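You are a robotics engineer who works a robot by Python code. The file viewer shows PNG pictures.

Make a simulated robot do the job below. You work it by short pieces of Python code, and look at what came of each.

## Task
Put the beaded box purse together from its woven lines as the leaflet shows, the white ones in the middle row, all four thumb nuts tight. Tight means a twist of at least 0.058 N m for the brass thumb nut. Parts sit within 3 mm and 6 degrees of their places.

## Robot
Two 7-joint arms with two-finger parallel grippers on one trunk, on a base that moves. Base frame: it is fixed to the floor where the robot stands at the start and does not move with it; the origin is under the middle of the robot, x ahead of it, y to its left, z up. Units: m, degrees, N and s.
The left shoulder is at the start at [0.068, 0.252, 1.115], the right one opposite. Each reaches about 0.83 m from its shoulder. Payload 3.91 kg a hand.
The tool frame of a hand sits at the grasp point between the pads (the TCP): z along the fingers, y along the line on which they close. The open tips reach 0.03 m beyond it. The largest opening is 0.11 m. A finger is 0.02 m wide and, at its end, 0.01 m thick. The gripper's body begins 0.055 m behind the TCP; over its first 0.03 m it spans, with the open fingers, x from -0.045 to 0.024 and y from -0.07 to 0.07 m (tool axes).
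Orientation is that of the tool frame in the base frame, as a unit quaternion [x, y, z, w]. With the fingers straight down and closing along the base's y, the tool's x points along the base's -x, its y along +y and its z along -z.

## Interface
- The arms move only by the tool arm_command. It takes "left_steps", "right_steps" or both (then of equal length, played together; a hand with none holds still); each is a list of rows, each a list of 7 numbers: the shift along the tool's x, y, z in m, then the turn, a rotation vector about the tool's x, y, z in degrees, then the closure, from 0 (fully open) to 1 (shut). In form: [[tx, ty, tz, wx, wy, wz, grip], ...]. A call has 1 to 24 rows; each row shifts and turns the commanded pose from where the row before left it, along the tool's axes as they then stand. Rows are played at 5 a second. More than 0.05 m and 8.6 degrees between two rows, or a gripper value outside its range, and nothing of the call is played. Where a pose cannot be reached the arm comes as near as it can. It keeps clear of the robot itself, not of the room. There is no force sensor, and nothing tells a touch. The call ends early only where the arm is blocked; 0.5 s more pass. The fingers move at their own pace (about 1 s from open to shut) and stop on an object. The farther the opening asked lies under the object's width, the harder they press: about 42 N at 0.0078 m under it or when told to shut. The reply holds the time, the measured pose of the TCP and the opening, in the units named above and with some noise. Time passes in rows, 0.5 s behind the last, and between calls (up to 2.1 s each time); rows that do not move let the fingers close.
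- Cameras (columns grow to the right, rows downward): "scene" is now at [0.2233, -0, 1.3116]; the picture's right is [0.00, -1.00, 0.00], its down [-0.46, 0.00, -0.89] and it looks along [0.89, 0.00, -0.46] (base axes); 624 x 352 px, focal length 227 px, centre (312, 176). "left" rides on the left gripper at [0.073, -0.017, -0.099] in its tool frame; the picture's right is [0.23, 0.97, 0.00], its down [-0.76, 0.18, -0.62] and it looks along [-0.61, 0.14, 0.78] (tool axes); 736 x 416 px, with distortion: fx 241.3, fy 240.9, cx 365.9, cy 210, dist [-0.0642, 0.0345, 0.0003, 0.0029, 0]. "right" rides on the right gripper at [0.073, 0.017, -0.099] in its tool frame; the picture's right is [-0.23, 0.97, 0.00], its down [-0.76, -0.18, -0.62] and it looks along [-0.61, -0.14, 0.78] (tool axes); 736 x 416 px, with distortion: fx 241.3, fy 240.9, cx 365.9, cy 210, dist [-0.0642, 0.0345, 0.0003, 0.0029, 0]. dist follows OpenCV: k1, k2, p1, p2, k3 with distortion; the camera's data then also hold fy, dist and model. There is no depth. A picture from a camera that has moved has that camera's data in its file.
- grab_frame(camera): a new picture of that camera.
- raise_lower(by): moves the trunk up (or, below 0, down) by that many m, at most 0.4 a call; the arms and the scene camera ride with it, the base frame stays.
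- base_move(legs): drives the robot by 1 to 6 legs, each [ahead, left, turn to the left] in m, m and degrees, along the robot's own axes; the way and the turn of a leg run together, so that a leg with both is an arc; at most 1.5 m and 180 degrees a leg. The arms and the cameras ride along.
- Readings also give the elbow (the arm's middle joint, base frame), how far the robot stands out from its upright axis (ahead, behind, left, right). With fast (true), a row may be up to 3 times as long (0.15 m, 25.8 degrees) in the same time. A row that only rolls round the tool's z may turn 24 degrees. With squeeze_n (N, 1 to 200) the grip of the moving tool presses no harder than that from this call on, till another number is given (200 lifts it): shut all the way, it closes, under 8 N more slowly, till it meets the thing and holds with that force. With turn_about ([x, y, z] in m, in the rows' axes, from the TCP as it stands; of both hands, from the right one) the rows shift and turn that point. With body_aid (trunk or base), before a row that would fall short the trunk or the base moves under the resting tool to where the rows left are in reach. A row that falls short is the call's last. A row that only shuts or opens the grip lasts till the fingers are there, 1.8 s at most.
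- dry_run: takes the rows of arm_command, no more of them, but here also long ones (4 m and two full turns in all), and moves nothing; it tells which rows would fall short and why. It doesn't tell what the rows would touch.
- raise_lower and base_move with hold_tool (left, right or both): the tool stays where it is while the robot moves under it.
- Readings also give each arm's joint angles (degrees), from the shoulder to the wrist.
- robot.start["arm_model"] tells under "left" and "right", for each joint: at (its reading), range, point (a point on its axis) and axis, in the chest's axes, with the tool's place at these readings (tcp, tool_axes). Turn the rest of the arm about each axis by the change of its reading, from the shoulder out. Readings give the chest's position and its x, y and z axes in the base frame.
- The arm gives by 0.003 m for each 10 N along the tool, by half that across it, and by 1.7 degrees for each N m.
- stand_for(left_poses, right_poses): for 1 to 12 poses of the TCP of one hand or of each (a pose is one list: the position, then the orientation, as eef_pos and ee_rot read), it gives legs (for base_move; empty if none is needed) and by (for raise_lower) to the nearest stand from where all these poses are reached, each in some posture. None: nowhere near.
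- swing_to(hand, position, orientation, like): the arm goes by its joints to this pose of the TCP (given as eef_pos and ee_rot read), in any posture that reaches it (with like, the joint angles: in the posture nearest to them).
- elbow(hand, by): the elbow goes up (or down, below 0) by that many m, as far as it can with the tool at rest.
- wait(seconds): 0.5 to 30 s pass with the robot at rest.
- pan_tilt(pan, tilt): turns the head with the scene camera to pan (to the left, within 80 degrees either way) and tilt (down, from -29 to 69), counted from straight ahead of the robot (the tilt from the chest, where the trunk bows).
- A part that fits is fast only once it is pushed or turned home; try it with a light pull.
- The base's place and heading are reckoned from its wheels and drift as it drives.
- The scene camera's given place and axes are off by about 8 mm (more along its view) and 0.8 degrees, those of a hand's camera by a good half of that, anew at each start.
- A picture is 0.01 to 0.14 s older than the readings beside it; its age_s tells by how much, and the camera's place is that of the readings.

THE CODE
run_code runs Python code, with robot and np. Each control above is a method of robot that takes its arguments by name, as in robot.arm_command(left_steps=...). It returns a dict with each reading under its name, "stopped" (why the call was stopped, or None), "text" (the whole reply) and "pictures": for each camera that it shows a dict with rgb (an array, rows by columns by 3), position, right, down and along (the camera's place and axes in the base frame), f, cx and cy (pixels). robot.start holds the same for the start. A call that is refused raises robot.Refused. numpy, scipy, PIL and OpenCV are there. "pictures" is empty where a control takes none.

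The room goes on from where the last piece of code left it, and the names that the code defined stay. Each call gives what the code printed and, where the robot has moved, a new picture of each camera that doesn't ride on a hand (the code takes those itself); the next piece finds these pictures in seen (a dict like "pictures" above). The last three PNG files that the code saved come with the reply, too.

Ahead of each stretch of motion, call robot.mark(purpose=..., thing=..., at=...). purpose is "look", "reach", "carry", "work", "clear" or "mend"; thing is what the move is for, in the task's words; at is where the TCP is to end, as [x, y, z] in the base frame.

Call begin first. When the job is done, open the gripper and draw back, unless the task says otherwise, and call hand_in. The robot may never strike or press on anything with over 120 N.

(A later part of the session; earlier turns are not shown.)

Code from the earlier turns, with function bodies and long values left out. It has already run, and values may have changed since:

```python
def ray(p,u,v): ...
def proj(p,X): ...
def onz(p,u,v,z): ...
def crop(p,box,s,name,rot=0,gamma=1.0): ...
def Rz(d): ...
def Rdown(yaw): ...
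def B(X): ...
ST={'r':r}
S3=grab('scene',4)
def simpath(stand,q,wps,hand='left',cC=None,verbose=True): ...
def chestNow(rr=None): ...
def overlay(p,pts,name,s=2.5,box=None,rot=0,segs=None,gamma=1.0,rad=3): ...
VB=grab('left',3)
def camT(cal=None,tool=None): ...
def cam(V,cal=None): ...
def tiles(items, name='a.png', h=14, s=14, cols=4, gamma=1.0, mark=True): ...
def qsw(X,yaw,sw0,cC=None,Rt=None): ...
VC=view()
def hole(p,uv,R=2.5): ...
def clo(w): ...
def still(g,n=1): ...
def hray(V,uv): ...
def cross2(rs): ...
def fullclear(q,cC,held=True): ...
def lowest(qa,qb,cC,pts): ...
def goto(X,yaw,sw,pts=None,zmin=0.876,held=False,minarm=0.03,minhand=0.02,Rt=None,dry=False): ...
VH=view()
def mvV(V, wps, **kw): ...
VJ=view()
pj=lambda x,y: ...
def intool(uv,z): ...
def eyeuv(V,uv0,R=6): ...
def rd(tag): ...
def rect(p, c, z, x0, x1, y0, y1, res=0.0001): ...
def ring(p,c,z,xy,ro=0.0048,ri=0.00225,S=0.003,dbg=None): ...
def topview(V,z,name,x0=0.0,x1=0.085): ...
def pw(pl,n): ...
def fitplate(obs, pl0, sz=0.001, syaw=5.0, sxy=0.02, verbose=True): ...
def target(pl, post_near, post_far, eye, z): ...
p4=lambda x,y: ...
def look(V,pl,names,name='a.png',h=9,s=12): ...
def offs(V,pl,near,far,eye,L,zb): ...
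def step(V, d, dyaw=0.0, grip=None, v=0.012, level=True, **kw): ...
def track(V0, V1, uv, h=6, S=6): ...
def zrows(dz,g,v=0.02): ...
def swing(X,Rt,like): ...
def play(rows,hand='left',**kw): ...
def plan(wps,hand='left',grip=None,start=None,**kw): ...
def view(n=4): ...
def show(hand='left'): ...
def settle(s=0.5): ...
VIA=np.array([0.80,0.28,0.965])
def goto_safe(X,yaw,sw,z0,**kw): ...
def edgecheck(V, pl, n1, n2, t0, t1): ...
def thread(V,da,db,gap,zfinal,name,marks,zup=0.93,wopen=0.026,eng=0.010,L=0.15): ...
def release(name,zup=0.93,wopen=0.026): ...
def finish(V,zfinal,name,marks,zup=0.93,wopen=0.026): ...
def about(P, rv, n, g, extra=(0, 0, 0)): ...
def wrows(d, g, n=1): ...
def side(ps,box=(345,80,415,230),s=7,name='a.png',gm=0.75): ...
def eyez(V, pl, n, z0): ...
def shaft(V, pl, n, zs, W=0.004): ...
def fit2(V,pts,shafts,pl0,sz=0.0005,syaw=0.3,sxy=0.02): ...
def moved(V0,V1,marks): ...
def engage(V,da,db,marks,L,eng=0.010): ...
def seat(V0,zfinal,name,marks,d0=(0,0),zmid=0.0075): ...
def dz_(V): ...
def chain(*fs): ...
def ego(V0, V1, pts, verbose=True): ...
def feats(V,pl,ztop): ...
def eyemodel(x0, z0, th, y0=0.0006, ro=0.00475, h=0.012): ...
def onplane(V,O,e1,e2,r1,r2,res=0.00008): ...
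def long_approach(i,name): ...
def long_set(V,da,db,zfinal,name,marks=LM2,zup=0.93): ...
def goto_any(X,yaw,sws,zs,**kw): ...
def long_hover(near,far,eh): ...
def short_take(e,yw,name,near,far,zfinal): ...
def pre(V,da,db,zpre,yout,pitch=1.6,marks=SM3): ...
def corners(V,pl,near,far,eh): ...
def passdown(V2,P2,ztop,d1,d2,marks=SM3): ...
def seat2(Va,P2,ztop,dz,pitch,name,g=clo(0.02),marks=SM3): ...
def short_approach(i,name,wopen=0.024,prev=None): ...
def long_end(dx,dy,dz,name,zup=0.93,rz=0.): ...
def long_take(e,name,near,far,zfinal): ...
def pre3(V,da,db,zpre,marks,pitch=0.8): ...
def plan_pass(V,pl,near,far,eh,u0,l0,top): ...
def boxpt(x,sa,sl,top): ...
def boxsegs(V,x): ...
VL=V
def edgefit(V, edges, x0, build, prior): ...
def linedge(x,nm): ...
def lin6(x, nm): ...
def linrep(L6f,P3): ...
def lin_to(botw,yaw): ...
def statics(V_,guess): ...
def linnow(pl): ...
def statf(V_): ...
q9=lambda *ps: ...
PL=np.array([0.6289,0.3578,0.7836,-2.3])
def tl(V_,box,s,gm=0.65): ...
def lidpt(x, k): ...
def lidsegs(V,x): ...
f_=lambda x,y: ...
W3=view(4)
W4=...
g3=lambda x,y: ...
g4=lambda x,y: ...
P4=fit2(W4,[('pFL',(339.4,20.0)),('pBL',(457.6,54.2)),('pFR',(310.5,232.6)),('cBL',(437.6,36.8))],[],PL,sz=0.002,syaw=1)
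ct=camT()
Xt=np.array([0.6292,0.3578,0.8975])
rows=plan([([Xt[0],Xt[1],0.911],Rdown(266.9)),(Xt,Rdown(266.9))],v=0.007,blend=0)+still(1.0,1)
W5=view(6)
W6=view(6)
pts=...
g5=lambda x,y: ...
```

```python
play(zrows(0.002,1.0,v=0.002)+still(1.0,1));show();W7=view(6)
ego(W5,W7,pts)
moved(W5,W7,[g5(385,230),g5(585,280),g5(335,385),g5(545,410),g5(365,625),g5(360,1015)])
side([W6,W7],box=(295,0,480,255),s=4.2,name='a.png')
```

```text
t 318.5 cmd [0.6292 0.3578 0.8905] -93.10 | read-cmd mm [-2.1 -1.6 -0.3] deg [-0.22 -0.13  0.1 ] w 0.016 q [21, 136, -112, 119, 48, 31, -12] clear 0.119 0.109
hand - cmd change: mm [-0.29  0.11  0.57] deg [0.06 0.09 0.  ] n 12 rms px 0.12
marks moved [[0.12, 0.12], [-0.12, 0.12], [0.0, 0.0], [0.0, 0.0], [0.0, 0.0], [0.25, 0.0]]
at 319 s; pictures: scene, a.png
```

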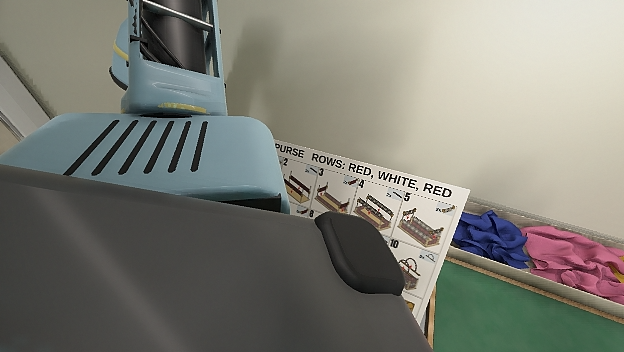

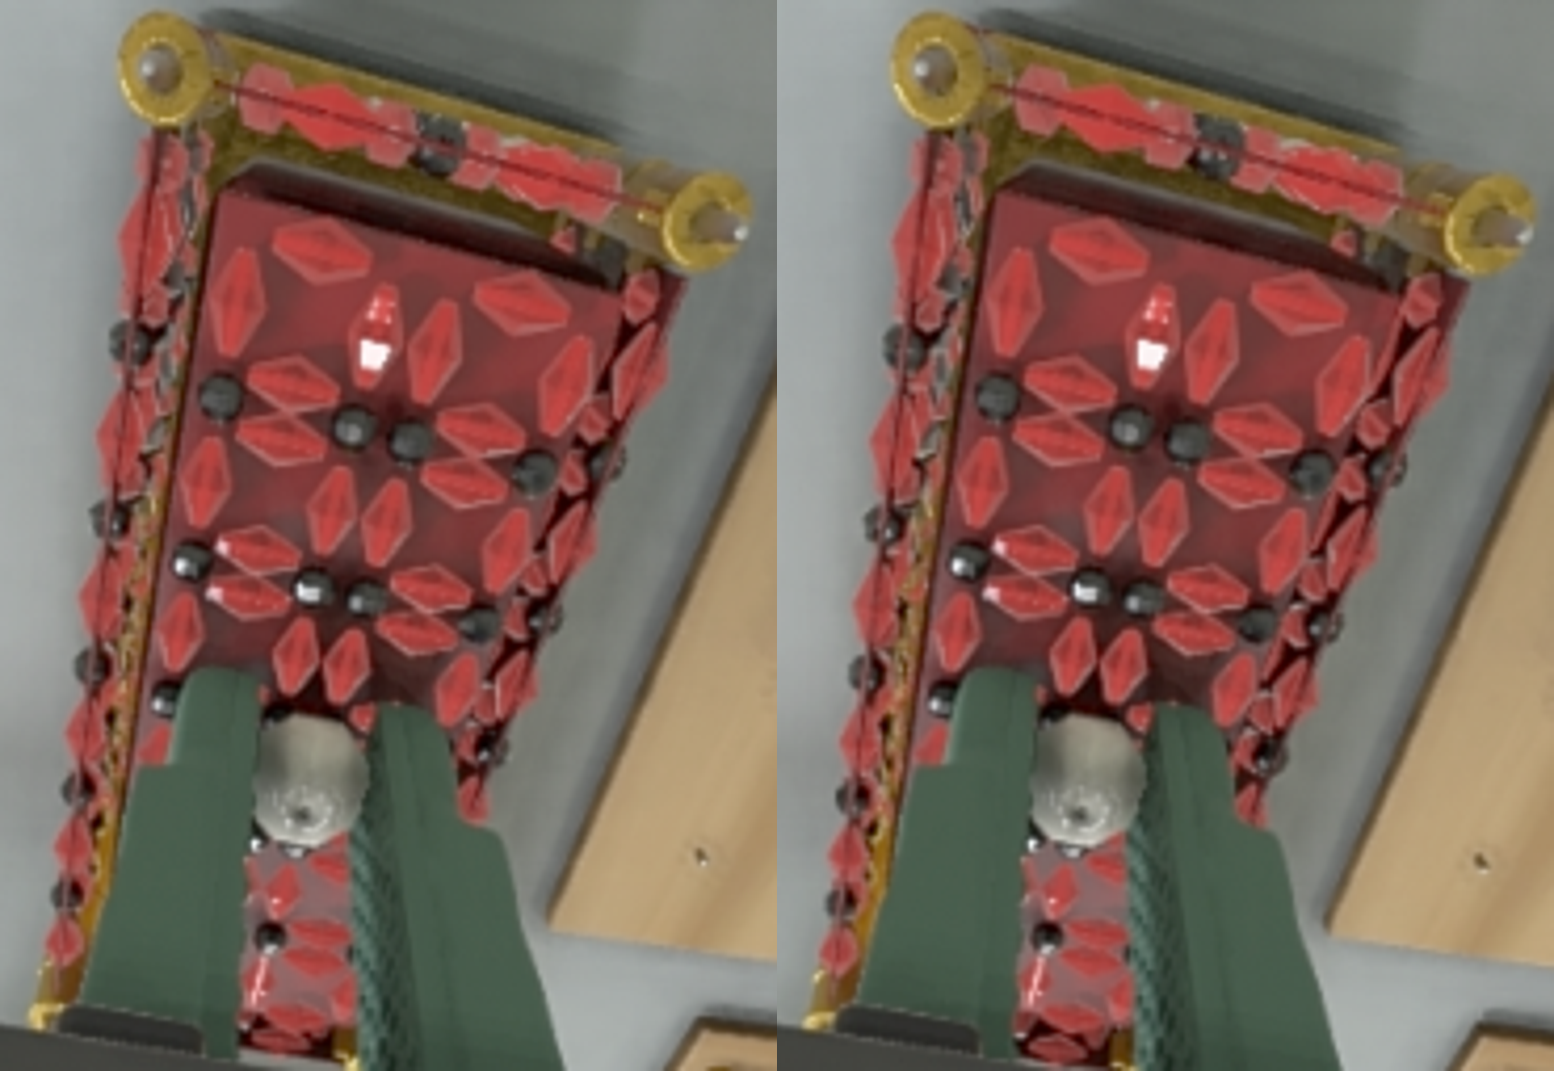

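```python
play(zrows(0.003,1.0,v=0.002)+still(1.0,1));show();W8=view(6)
ego(W5,W8,pts)
moved(W5,W8,[g5(385,230),g5(585,280),g5(335,385),g5(545,410),g5(365,625),g5(360,1015)])
side([W7,W8],box=(295,0,480,255),s=4.2,name='a.png')
```

```text
t 319.2 cmd [0.6292 0.3578 0.8875] -93.10 | read-cmd mm [-1.1 -1.9  1.1] deg [-0.13 -0.19  0.  ] w 0.016 q [21, 136, -112, 119, 48, 31, -12] clear 0.119 0.109
hand - cmd change: mm [-0.57  0.54  2.63] deg [ 0.11 -0.03 -0.05] n 12 rms px 0.15
marks moved [[0.25, 0.12], [-0.12, 0.12], [0.0, 0.0], [0.12, 0.0], [0.0, 0.0], [0.12, -0.25]]
at 319 s; pictures: scene, a.png
```

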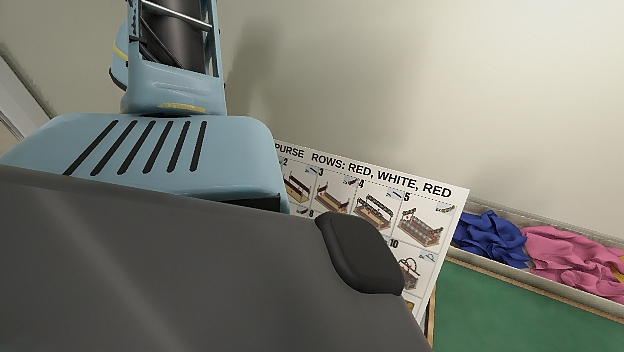

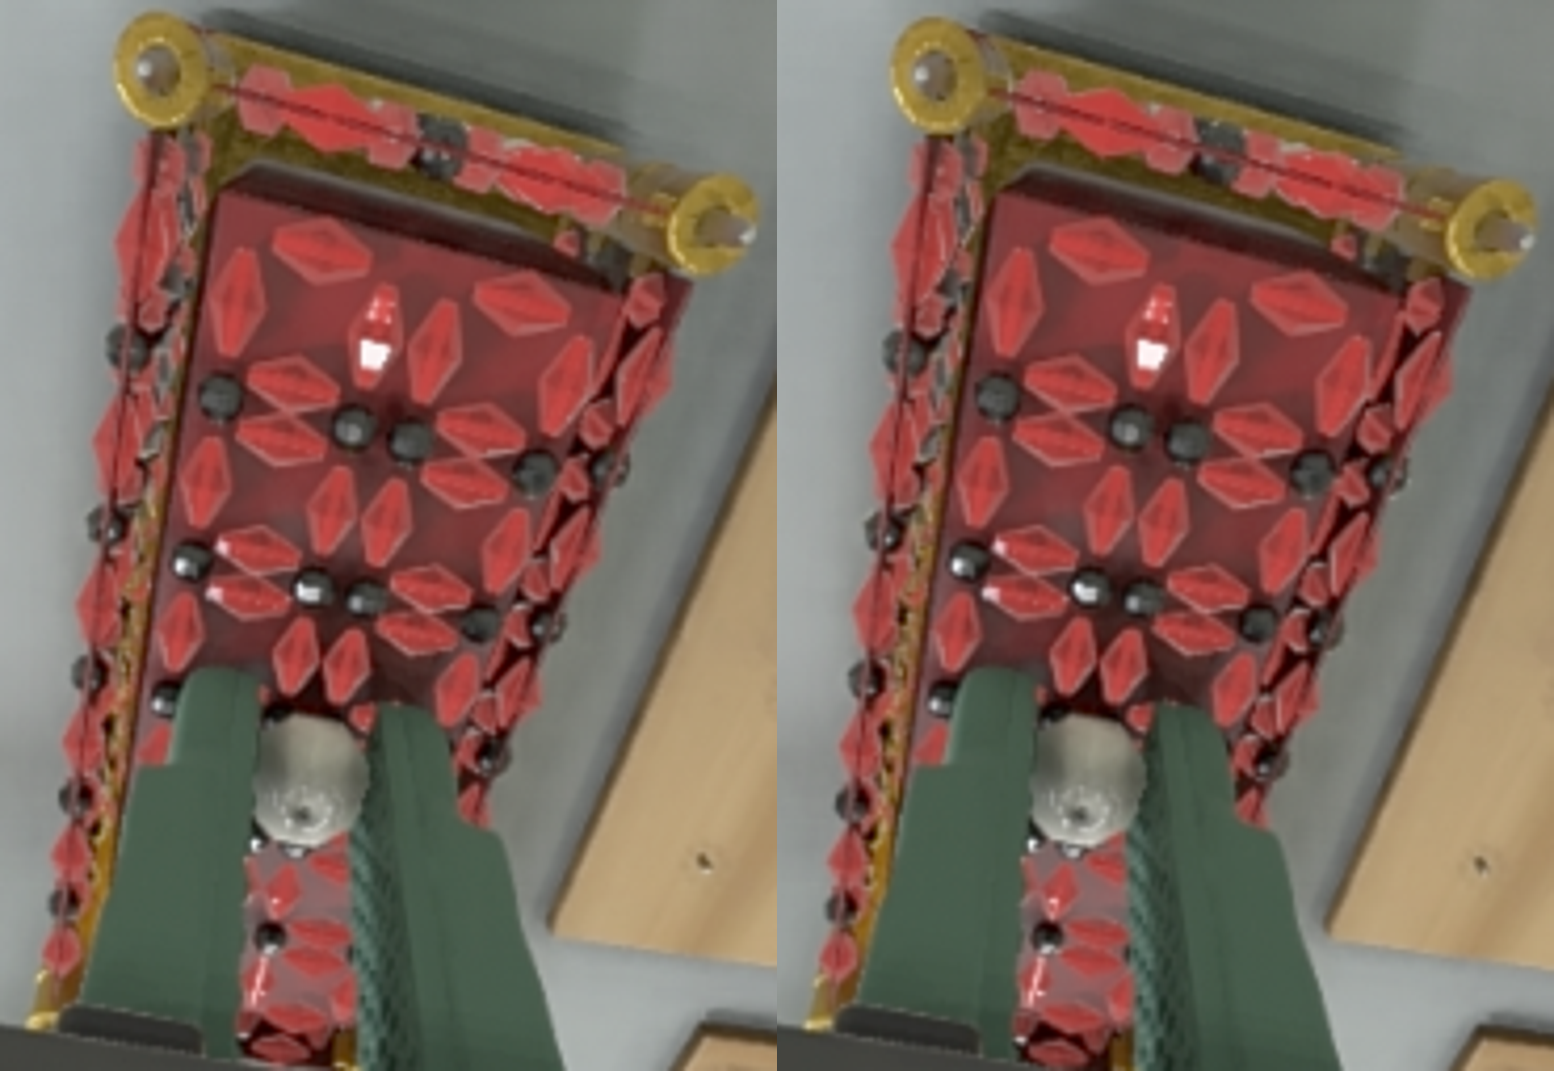

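```python
robot.mark(purpose="work",thing="lid, pressed home on the lining",at=list(B([0.6292,0.3578,0.885])))
play(zrows(0.0025,1.0,v=0.0025)+still(1.0,1));show();W9=view(6)
ego(W5,W9,pts)
moved(W5,W9,[g5(385,230),g5(585,280),g5(335,385),g5(545,410),g5(365,625),g5(360,1015)])
side([W8,W9],box=(295,0,480,255),s=4.2,name='a.png')
```

```text
t 319.7 cmd [0.6292 0.3578 0.885 ] -93.10 | read-cmd mm [-1.2 -1.7  3.5] deg [-0.13 -0.19  0.  ] w 0.016 q [22, 136, -112, 119, 48, 31, -12] clear 0.119 0.110
hand - cmd change: mm [-0.66  0.71  5.23] deg [ 0.05 -0.03 -0.06] n 13 rms px 0.15
marks moved [[0.25, 0.12], [-0.12, 0.12], [0.0, 0.0], [0.12, 0.0], [0.0, 0.0], [0.12, -0.25]]
at 320 s; pictures: scene, a.png
```

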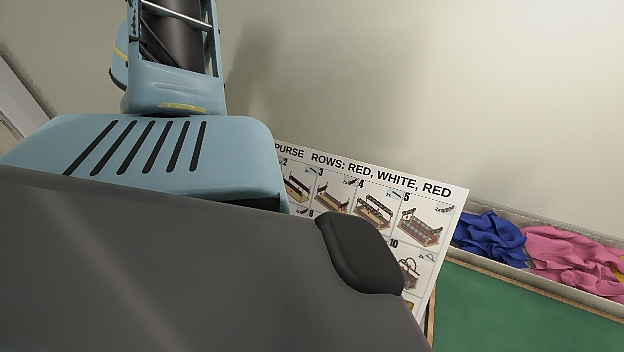

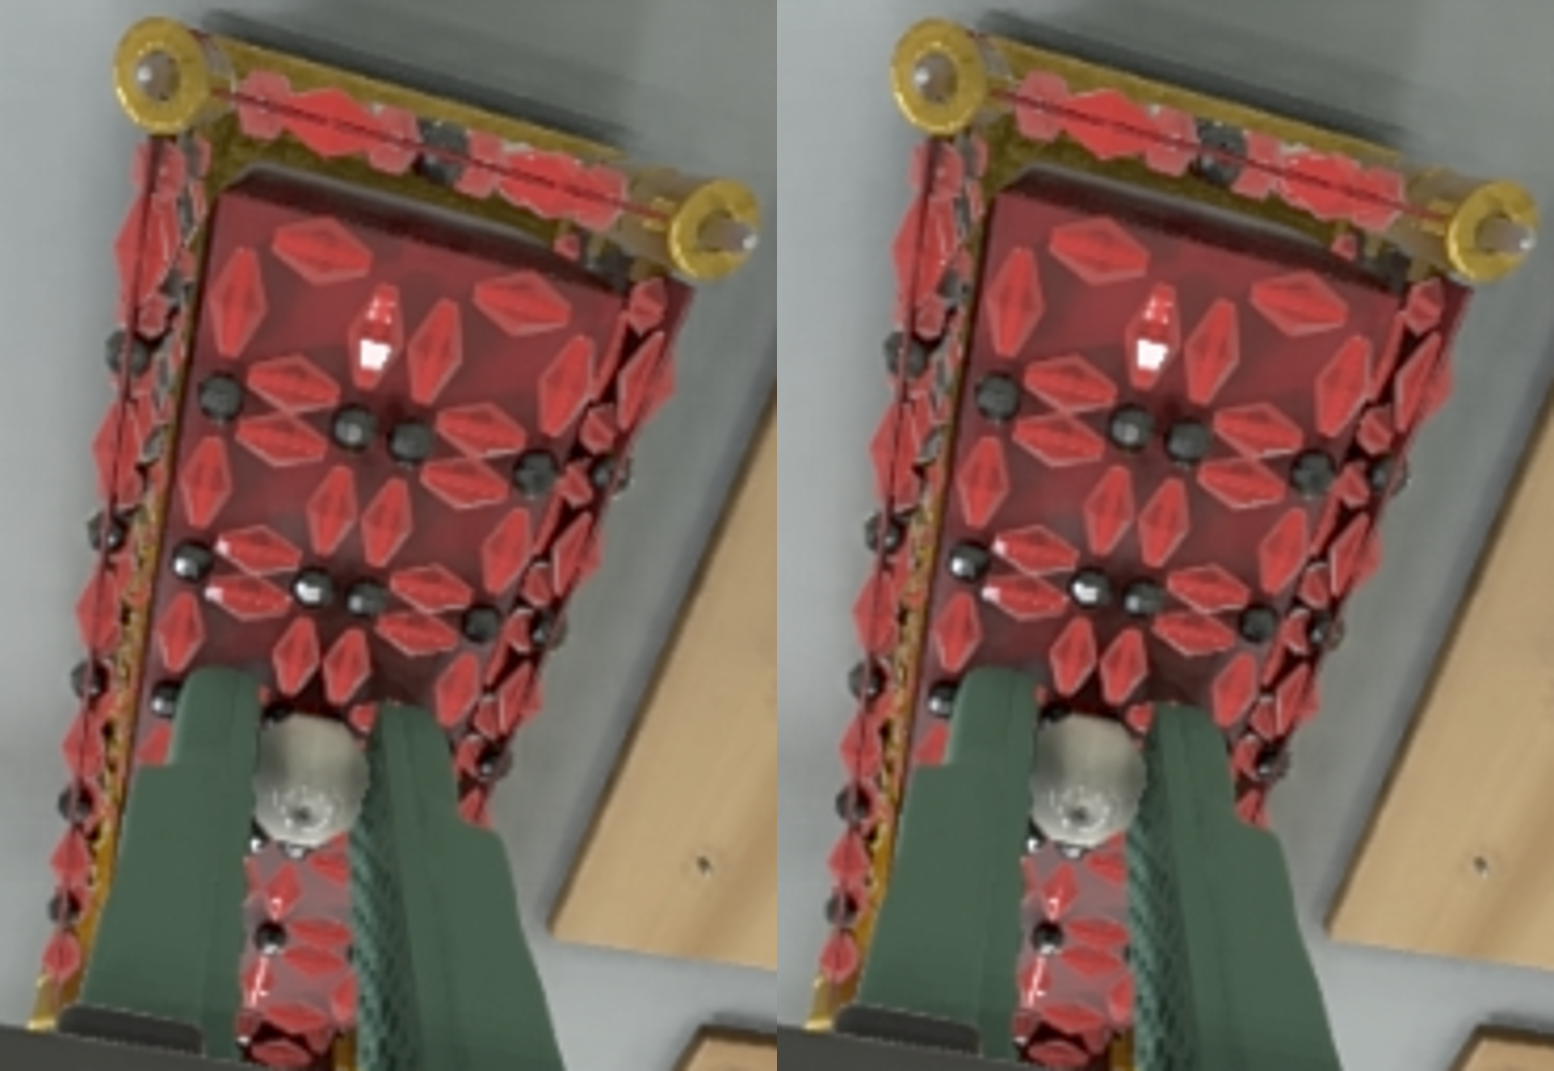

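```python
robot.mark(purpose="clear",thing="lid",at=list(B([0.6292,0.3578,0.93])))
g1=clo(0.028)
play([[0,0,-0.0045,0,0,0,1.0],[0,0,0,0,0,0,g1]]+zrows(-0.0405,g1,v=0.02),squeeze_n=200);show();WA=view(6)
crop(WA,(200,0,600,280),3.8,'a.png')
```

```text
t 321.3 cmd [0.6292 0.3578 0.93  ] -93.10 | read-cmd mm [-1.7 -2.1  0.6] deg [ 0.03 -0.16  0.1 ] w 0.0278 q [17, 142, -112, 120, 45, 37, -10] clear 0.137 0.112
at 321 s; pictures: scene, a.png
```

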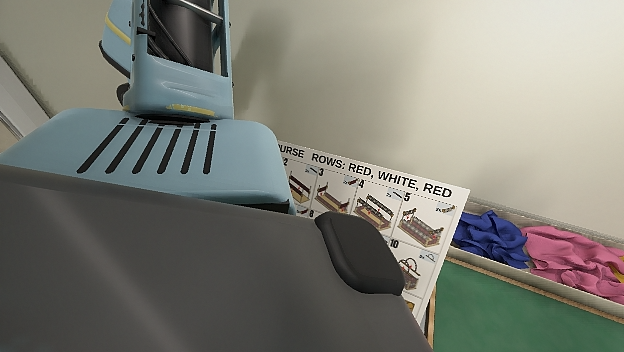

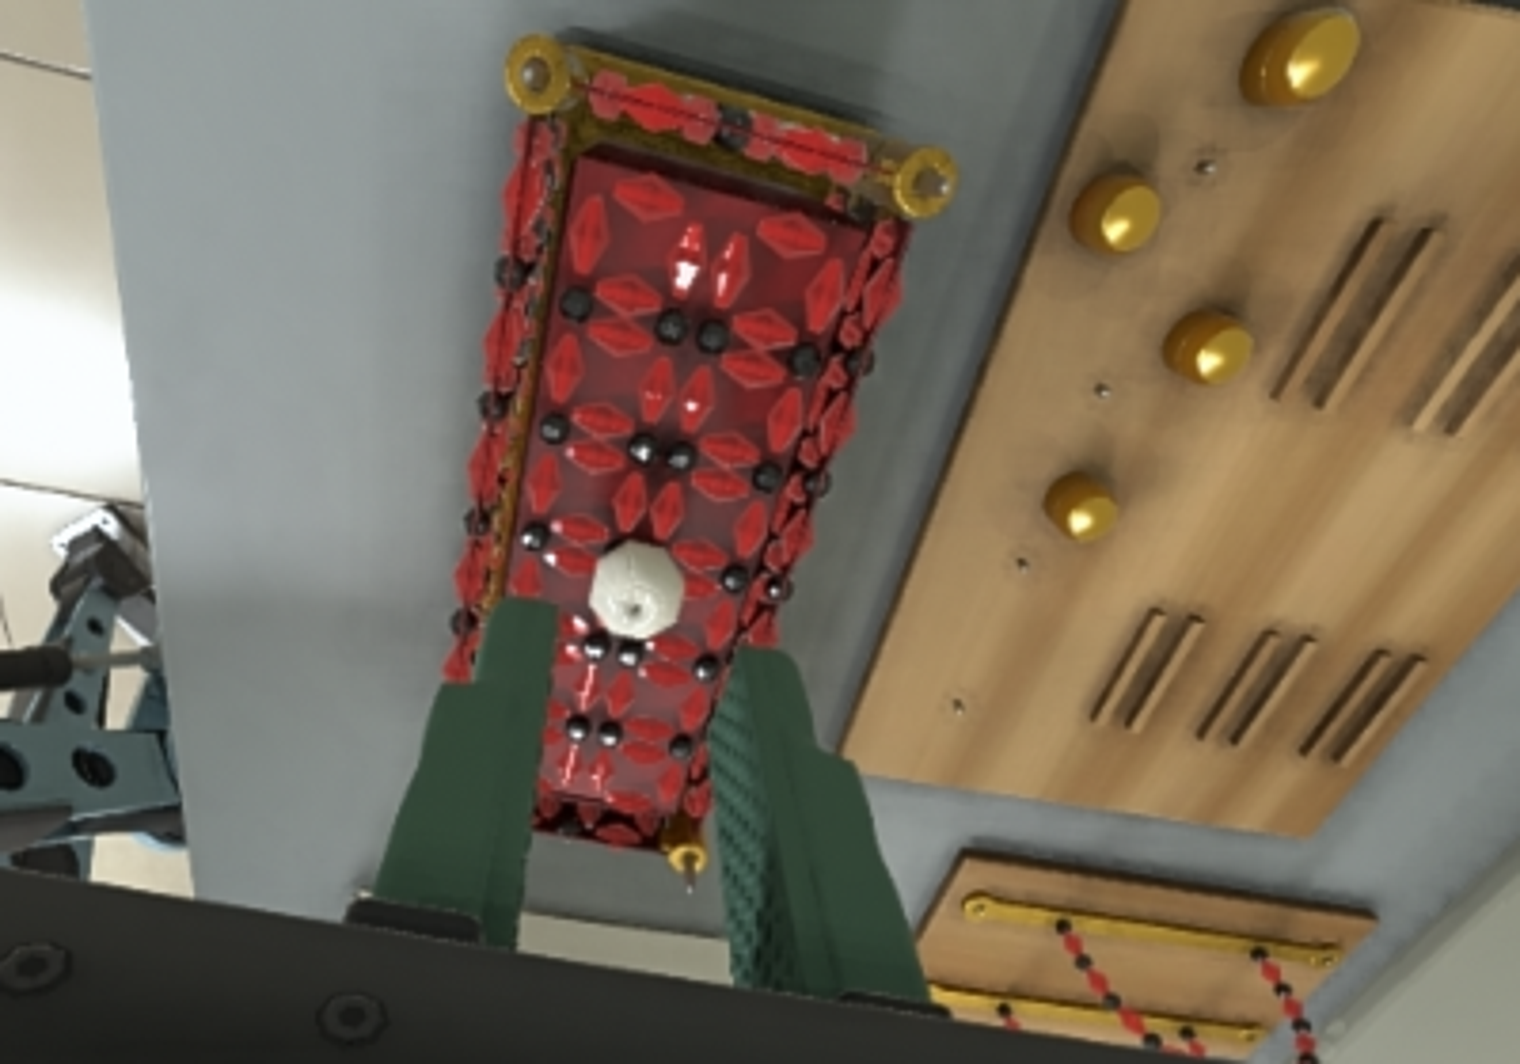

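```python
ga=lambda x,y:(200+x/3.8-0.5,y/3.8-0.5)
tiles([(WA,ga(534,72),'pFL'),(WA,ga(942,187),'pBL'),(WA,ga(689,890),'pBR'),(WA,ga(876,133),'cBL'),(WA,ga(578,155),'l1'),(WA,ga(866,229),'l2'),(WA,ga(600,800),'far'),(WA,ga(635,590),'knob')],'a.png',h=13,s=14,cols=4,gamma=0.7)
Hc=np.array([0.857,0.19,0.82])
for k,v in list(globals().items()):
    if isinstance(v,dict) and 'rgb' in v and 'tool' in v:
        c=cam(v);d=Hc-c['position']
        if d@c['along']>0.02:
            uv=proj(c,Hc)[0]
            if 0<uv[0]<736 and 0<uv[1]<260: print(k,uv.round(),round(np.linalg.norm(d),3),v['tool'][0].round(3),round(np.degrees(np.arctan2(-v['tool'][1][1,0],-v['tool'][1][0,0])),0))
```

```text
L3 [307. 162.] 0.449 [0.721 0.267 1.111] -0.0
VA [475. 177.] 0.42 [ 0.853 -0.016  1.051] 20.0
VB [399. 213.] 0.427 [ 0.855 -0.006  1.05 ] 60.0
VC [418.  29.] 0.317 [0.829 0.278 1.031] 130.0
VH [285.  21.] 0.258 [0.799 0.279 0.967] 70.0
VI [600. 193.] 0.284 [ 0.861 -0.012  0.887] -2.0
VJ [691. 254.] 0.247 [ 0.861 -0.009  0.82 ] -2.0
VK [691. 254.] 0.247 [ 0.861 -0.009  0.82 ] -2.0
Vh [546. 174.] 0.304 [0.85  0.003 0.931] -2.0
VL [518. 163.] 0.234 [0.87  0.066 0.896] -1.0
at 321 s; pictures: a.png
```

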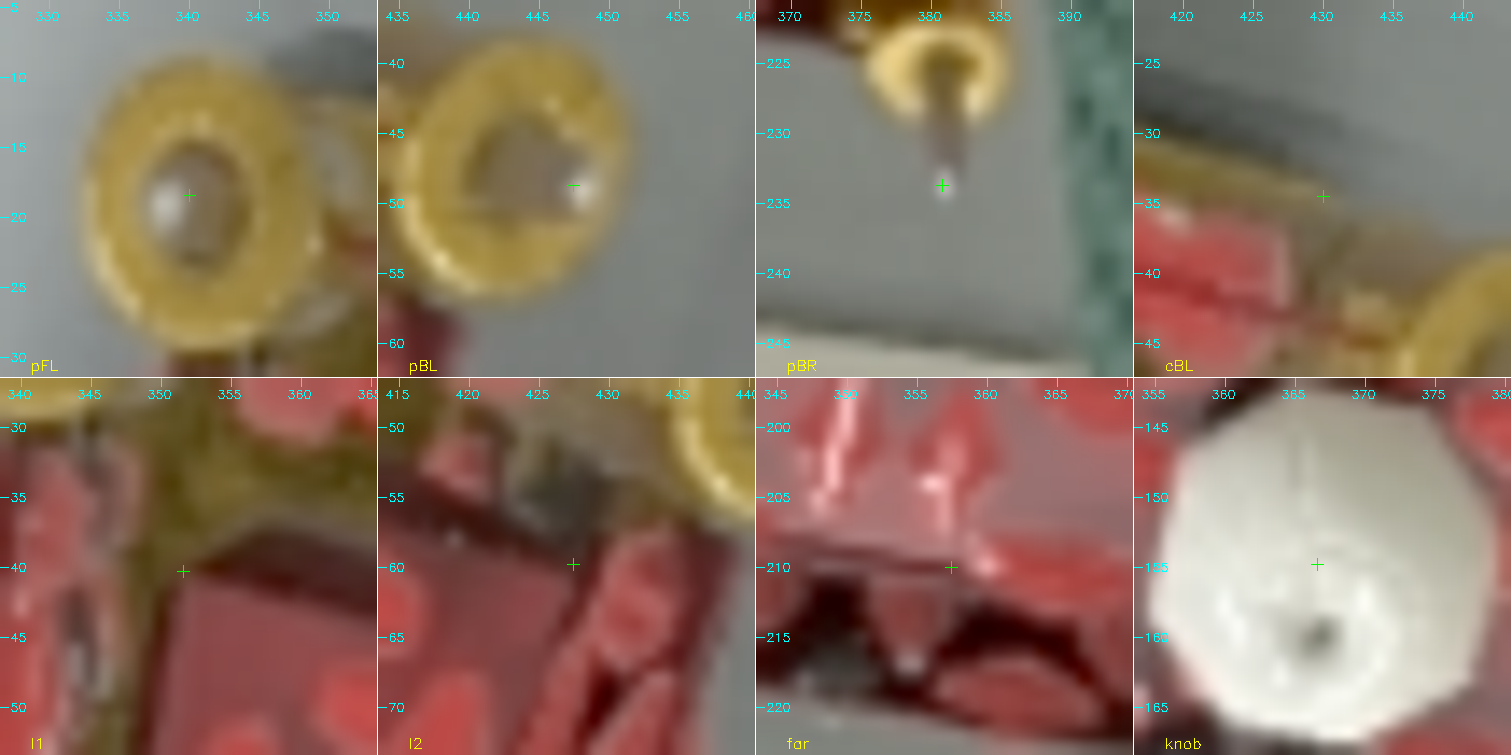

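```python
PA=fit2(WA,[('pFL',(338.4,19.2)),('pBL',(448.1,49.2)),('pBR',(381.0,233.9)),('cBL',(430.6,34.6))],[],PL,sz=0.002,syaw=1)
c=cam(WA);Rp=Rz(PA[3])
for h in (0.066,0.068,0.070):
    print(h,[(Rp.T@(onz(c,*uv,PA[2]+h)-PA[:3])*1e3).round(1)[:2].tolist() for uv in [(351.8,40.3),(427.6,60.8),(352,208.8)]],'knob',(Rp.T@(onz(c,366.9,155.0,PA[2]+h+0.0195)-PA[:3])*1e3).round(1)[:2])
crop(VL,(400,0,736,300),4,'a.png')
crop(VH,(170,0,420,140),6,'b.png')
crop(VJ,(500,40,736,416),3,'c.png')
```

```text
plate [ 0.6282  0.3574  0.7828 -2.793 ] sd [0.3  0.23 0.67 0.2 ] {'pFL': [-0.4, -0.1], 'pBL': [-0.5, 0.2], 'pBR': [0.1, -0.0], 'cBL': [1.5, 0.0]}
0.066 [[-23.6, 66.3], [26.9, 66.1], [1.6, -65.2]] knob [1.2 0.8]
0.068 [[-23.5, 66.4], [26.5, 66.2], [1.4, -63.7]] knob [1.  1.7]
0.07 [[-23.4, 66.5], [26.0, 66.3], [1.2, -62.2]] knob [0.8 2.7]
at 321 s; pictures: a.png, b.png, c.png
```

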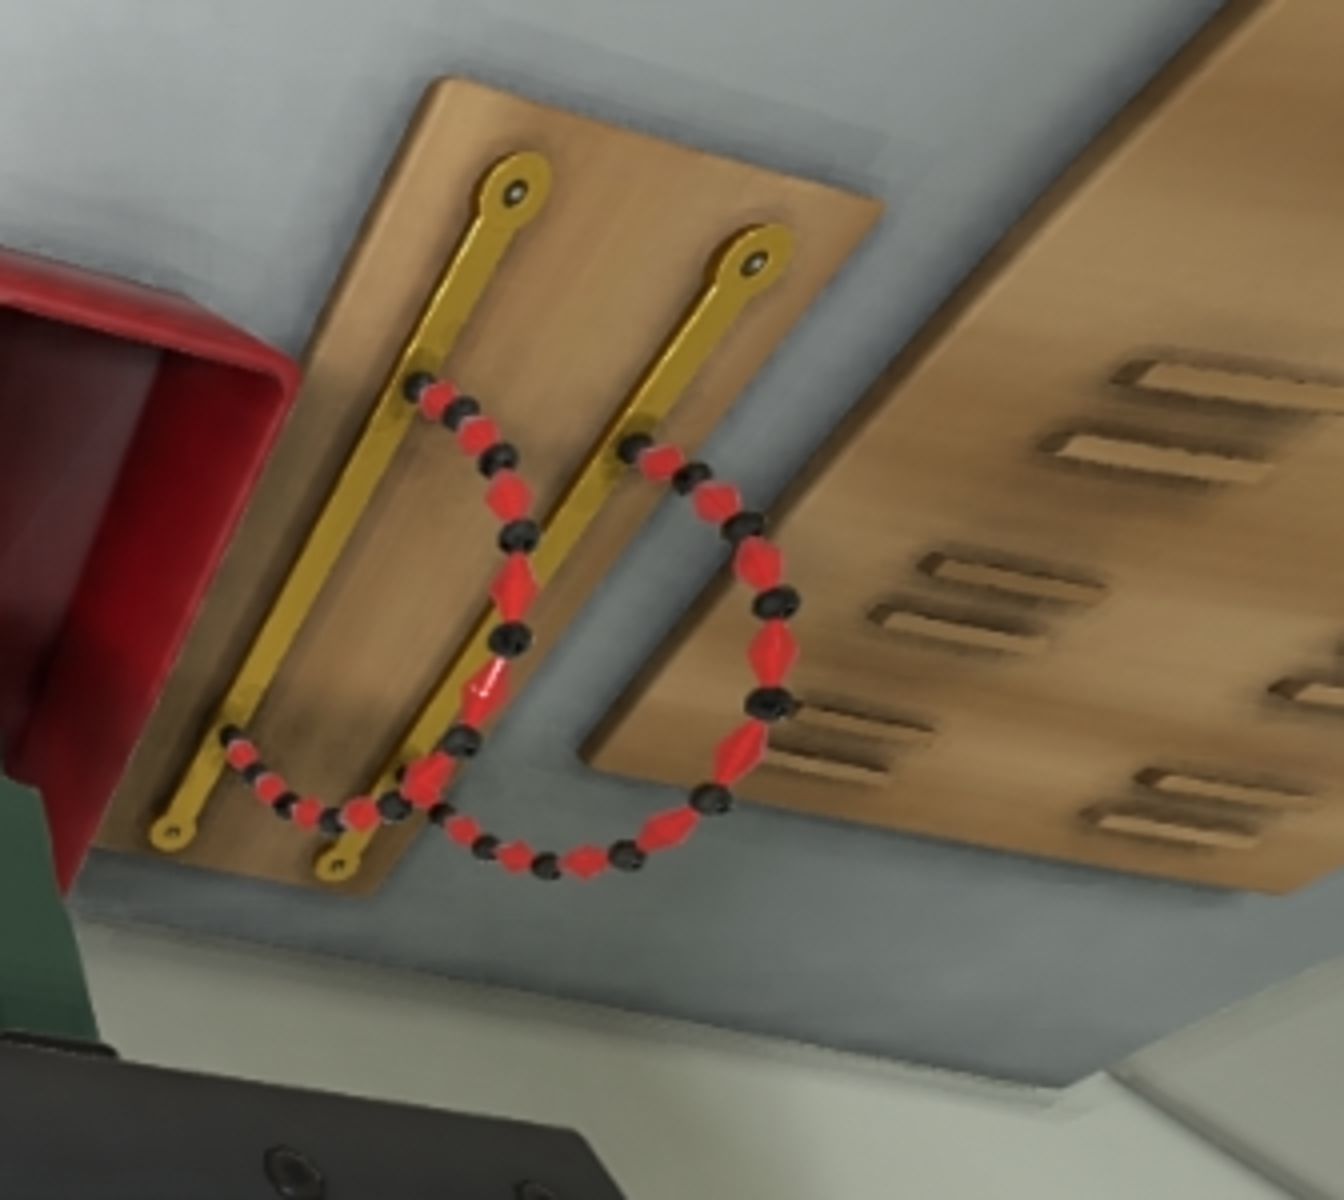

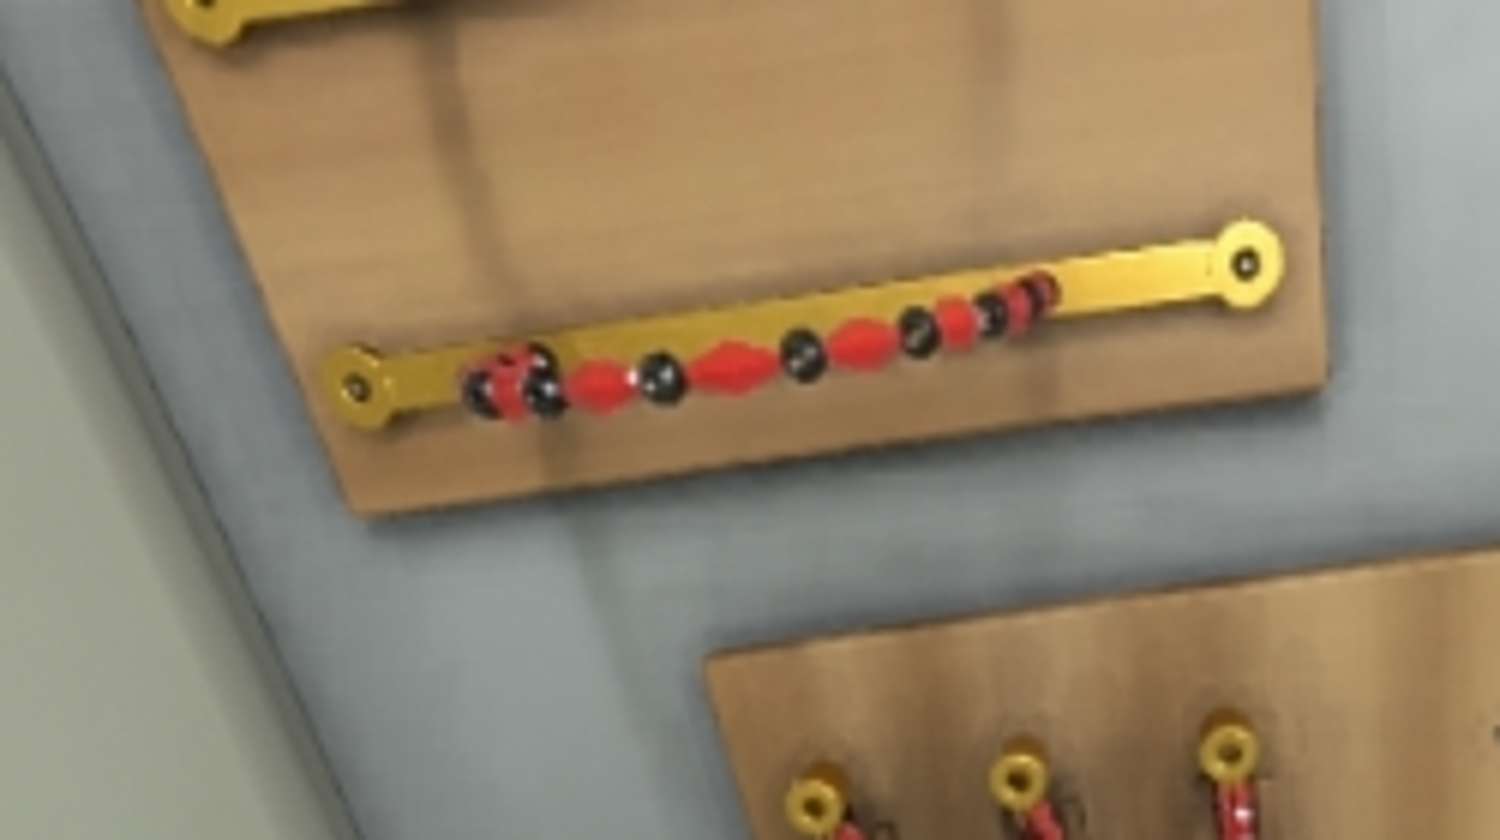

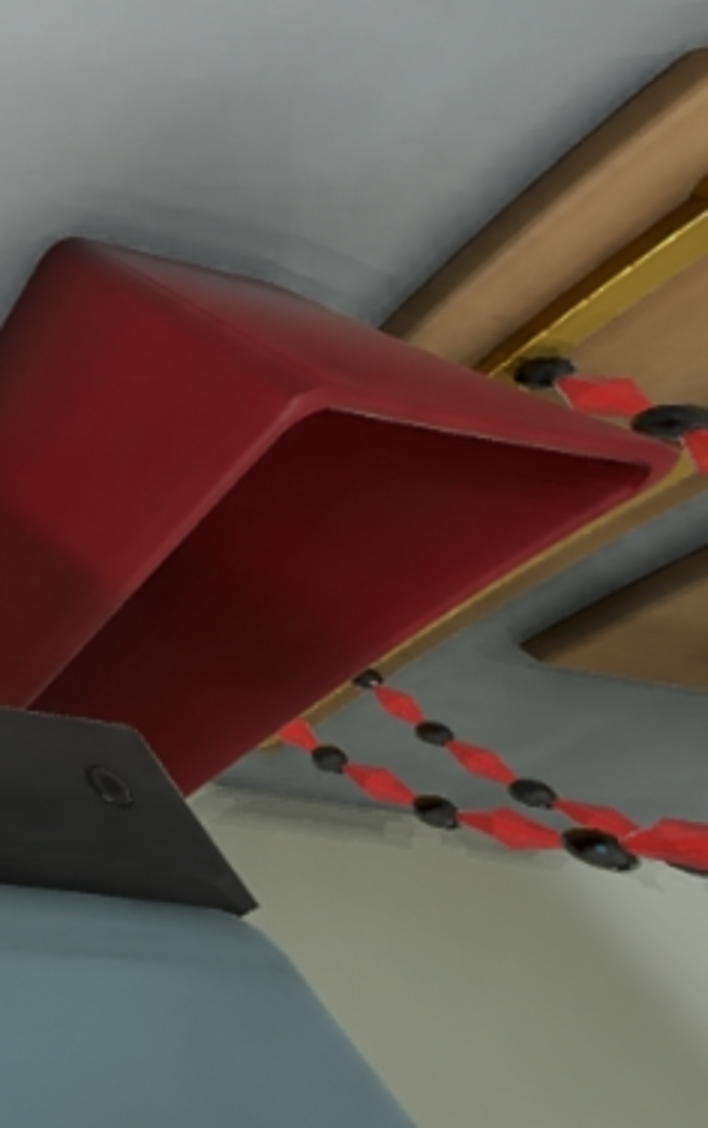

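```python
gl=lambda x,y:(400+x/4-0.5,y/4-0.5)
c=cam(VL)
H={}
for nm,eyes,beads in [('h2',[(515,193),(172,832)],[(421,386),(460,411),(497,459),(518,536),(511,639),(461,741),(393,806),(333,820),(286,805),(254,774),(231,737)]),('h1',[(755,263),(337,864)],[(636,450),(691,478),(744,526),(776,603),(769,704),(711,799),(626,856),(547,866),(486,848),(440,815)])]:
    E=[onz(c,*gl(*e),0.789) for e in eyes];d=(E[1]-E[0]);Ln=np.linalg.norm(d);d/=Ln;n=np.array([-d[1],d[0],0]);M=(E[0]+E[1])/2
    print(nm,E[0].round(4),E[1].round(4),'len %.4f'%Ln,'yaw %.2f'%np.degrees(np.arctan2(d[1],d[0])))
    for b in beads:
        o,r=ray(c,*gl(*b));P=o+r*((M-o)@n)/(r@n);print('   s %.1f z %.1f'%((P-M)@d*1e3,(P[2]-0.789)*1e3))
    H[nm]=E
# sizes
print('eye outer', np.linalg.norm(onz(c,*gl(478,192),0.789)-onz(c,*gl(551,196),0.789)),'hole',np.linalg.norm(onz(c,*gl(502,193),0.789)-onz(c,*gl(528,194),0.789)))
q0=np.array(ST['r']['left_joint angles']);cC=chestNow()
for sw in (85,88): goto(VIA,70,sw,dry=True,zmin=0.882)
```

```text
h2 [0.7827 0.1673 0.789 ] [0.9333 0.1633 0.789 ] len 0.1506 yaw -1.54
   s -42.5 z 3.7
   s -41.8 z 20.4
   s -38.1 z 37.9
   s -30.1 z 53.9
   s -17.4 z 66.6
   s -0.1 z 70.8
   s 17.2 z 66.2
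   s 29.8 z 54.1
   s 37.9 z 37.9
   s 41.4 z 20.8
   s 42.0 z 3.5
h1 [0.7839 0.2178 0.789 ] [0.9343 0.2134 0.789 ] len 0.1505 yaw -1.65
   s -41.9 z 3.7
   s -41.3 z 20.8
   s -38.0 z 38.3
   s -30.1 z 54.3
   s -17.0 z 66.7
   s 0.1 z 71.3
   s 17.3 z 66.6
   s 30.1 z 54.4
   s 38.1 z 38.5
   s 41.9 z 20.8
eye outer 0.013439851972123395 hole 0.004755705751224306
swing [29, 144, -82, 103, -8, 41, -137] [  0.108   0.067   0.927   5.536 126.935] lowest 0.896 OK
swing [28, 144, -82, 103, -5, 41, -138] [  0.108   0.067   0.928   5.113 128.759] lowest 0.897 OK
at 321 s; pictures: none, as the robot has not moved
```

```python
M1=(H['h1'][0]+H['h1'][1])/2;M2=(H['h2'][0]+H['h2'][1])/2;print(M1,M2)
q0=np.array(ST['r']['left_joint angles']);cC=chestNow()
for M in (M1,M2):
    w,l_,q=simpath(None,q0,[('a',[0.72,0.33,0.93],230),('b',[M[0]-0.002,M[1],0.91],178.4),('down',[M[0]-0.002,M[1],0.852],178.4)],cC=cC)
    print(fullclear(q,cC,False)[:2])
qv=qsw(VIA,70,85,cC,None)
for M in (M1,M2):
    w,l_,q=simpath(None,qv,[('b',[M[0],M[1],0.91],-1.6),('down',[M[0],M[1],0.852],-1.6)],cC=cC)
    print(fullclear(q,cC,False)[:2])
    w,l_,q=simpath(None,q,[('up',[M[0],M[1],0.90],-1.6),('v',[0.81,0.29,0.955],70),('w',[0.76,0.33,0.953],140),('x',[0.72,0.35,0.953],200),('y',[0.66,0.357,0.953],255),('z',[0.597,0.359,0.95],267)],cC=cC)
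crop(S3,(0,20,200,220),5,'a.png')
```

```text
[0.8591 0.2156 0.789 ] [0.858  0.1653 0.789 ]
   a cl 0.107 lim 5 sw 109 [15, 142, -98, 111, 33, 37, -22] [0.64 0.14 1.35]
   b cl 0.082 lim 5 sw 100 [4, 140, -68, 98, 16, 38, -36] [0.68 0.1  1.32]
   down cl 0.063 lim 8 sw 98 [0, 133, -64, 97, 16, 31, -36] [0.7  0.12 1.29]
(np.float64(0.06323937702198901), np.float64(0.011993018536810923))
   a cl 0.107 lim 5 sw 109 [15, 142, -98, 111, 33, 37, -22] [0.64 0.14 1.35]
   b cl 0.073 lim 2 sw 100 [1, 144, -62, 102, 18, 36, -32] [0.68 0.07 1.33]
   down cl 0.065 lim 4 sw 99 [-4, 137, -57, 101, 18, 29, -33] [0.7  0.08 1.3 ]
(np.float64(0.06483034283516648), np.float64(0.011899504442924785))
   b cl 0.088 lim 4 sw 68 [34, 131, -67, 98, -34, 42, -178] [0.63 0.21 1.31]
   down cl 0.057 lim 18 sw 69 [31, 124, -67, 96, -36, 36, -176] [0.66 0.22 1.28]
(np.float64(0.056710795637303274), np.float64(0.055078479322188734))
   up cl 0.061 lim 17 sw 68 [34, 130, -67, 97, -35, 41, -178] [0.64 0.21 1.31]
   v cl 0.084 lim 6 sw 85 [29, 141, -82, 100, -8, 42, -137] [0.61 0.18 1.35]
   w cl 0.122 lim 4 sw 102 [19, 142, -94, 104, 18, 41, -96] [0.63 0.15 1.36]
   x cl 0.125 lim 5 sw 116 [9, 141, -101, 107, 39, 45, -58] [0.65 0.13 1.34]
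   y cl 0.124 lim 6 sw 128 [1, 140, -109, 115, 54, 50, -24] [0.67 0.11 1.33]
   z cl 0.126 lim 7 sw 130 [5, 138, -117, 122, 58, 49, -25] [0.66 0.13 1.33]
   b cl 0.088 lim 4 sw 69 [28, 133, -59, 102, -34, 40, -171] [0.64 0.19 1.32]
   down cl 0.056 lim 15 sw 71 [22, 126, -58, 101, -37, 33, -169] [0.67 0.19 1.29]
(np.float64(0.05554413030496415), np.float64(0.05498496522849933))
   up cl 0.060 lim 15 sw 69 [27, 132, -59, 102, -34, 38, -171] [0.65 0.19 1.32]
   v cl 0.083 lim 6 sw 85 [29, 141, -83, 100, -8, 42, -137] [0.61 0.18 1.35]
   w cl 0.122 lim 4 sw 102 [19, 142, -94, 104, 18, 41, -96] [0.63 0.15 1.36]
   x cl 0.125 lim 5 sw 117 [9, 141, -101, 107, 39, 45, -58] [0.65 0.12 1.34]
   y cl 0.124 lim 6 sw 129 [1, 140, -109, 115, 54, 50, -24] [0.67 0.11 1.33]
   z cl 0.125 lim 7 sw 130 [5, 138, -117, 122, 59, 49, -25] [0.67 0.13 1.33]
at 321 s; pictures: a.png
```

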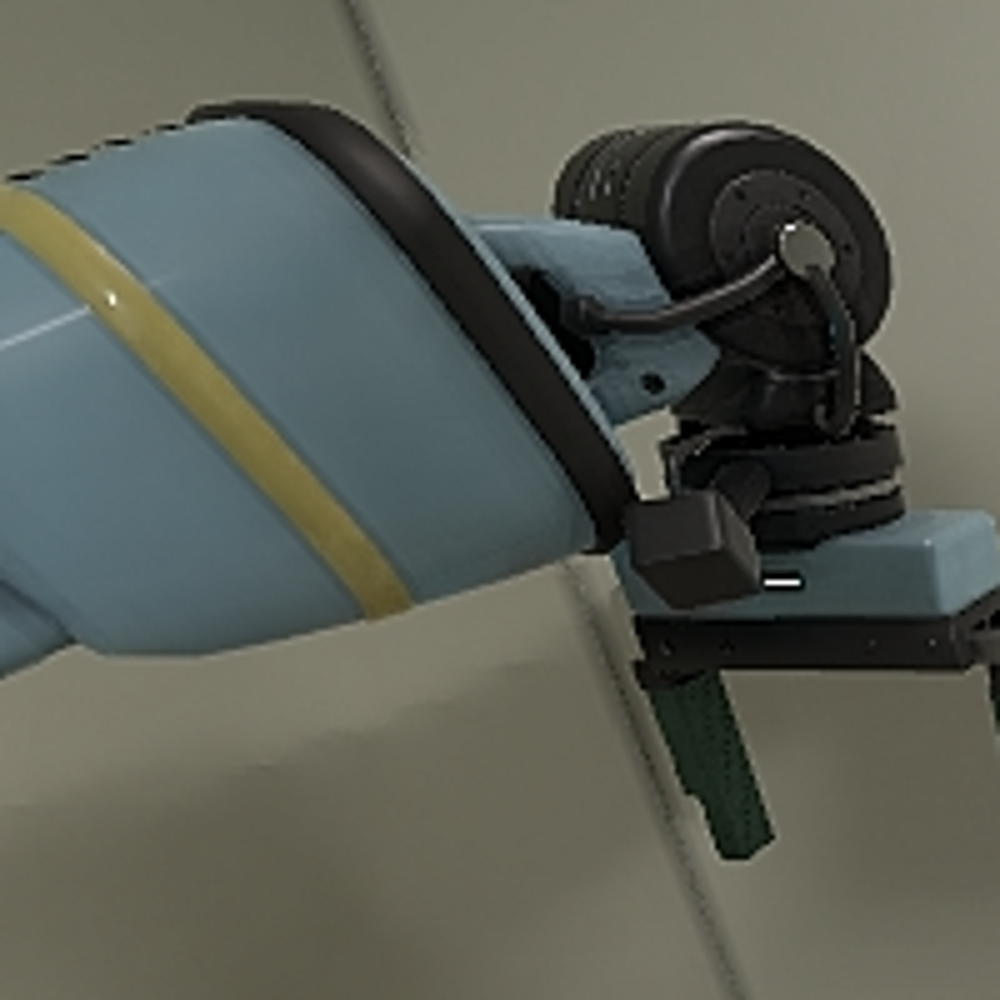

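```python
c=cam(VL)
for xy in [(75,920),(500,992),(1060,1088)]: print(onz(c,*gl(*xy),0.78).round(4))
gh=lambda x,y:(170+x/6-0.5,y/6-0.5)
c=cam(VH)
for xy in [(0,62),(180,460),(358,835)]: print(onz(c,*gh(*xy),0.78).round(4))
crop(VB,(0,0,736,416),2,'a.png');crop(VC,(0,0,736,416),2,'b.png')
```

```text
[0.9771 0.1524 0.78  ]
[0.9794 0.3014 0.78  ]
[0.9826 0.5219 0.78  ]
[0.9724 0.1666 0.78  ]
[0.9757 0.2202 0.78  ]
[0.976  0.2912 0.78  ]
at 321 s; pictures: a.png, b.png
```

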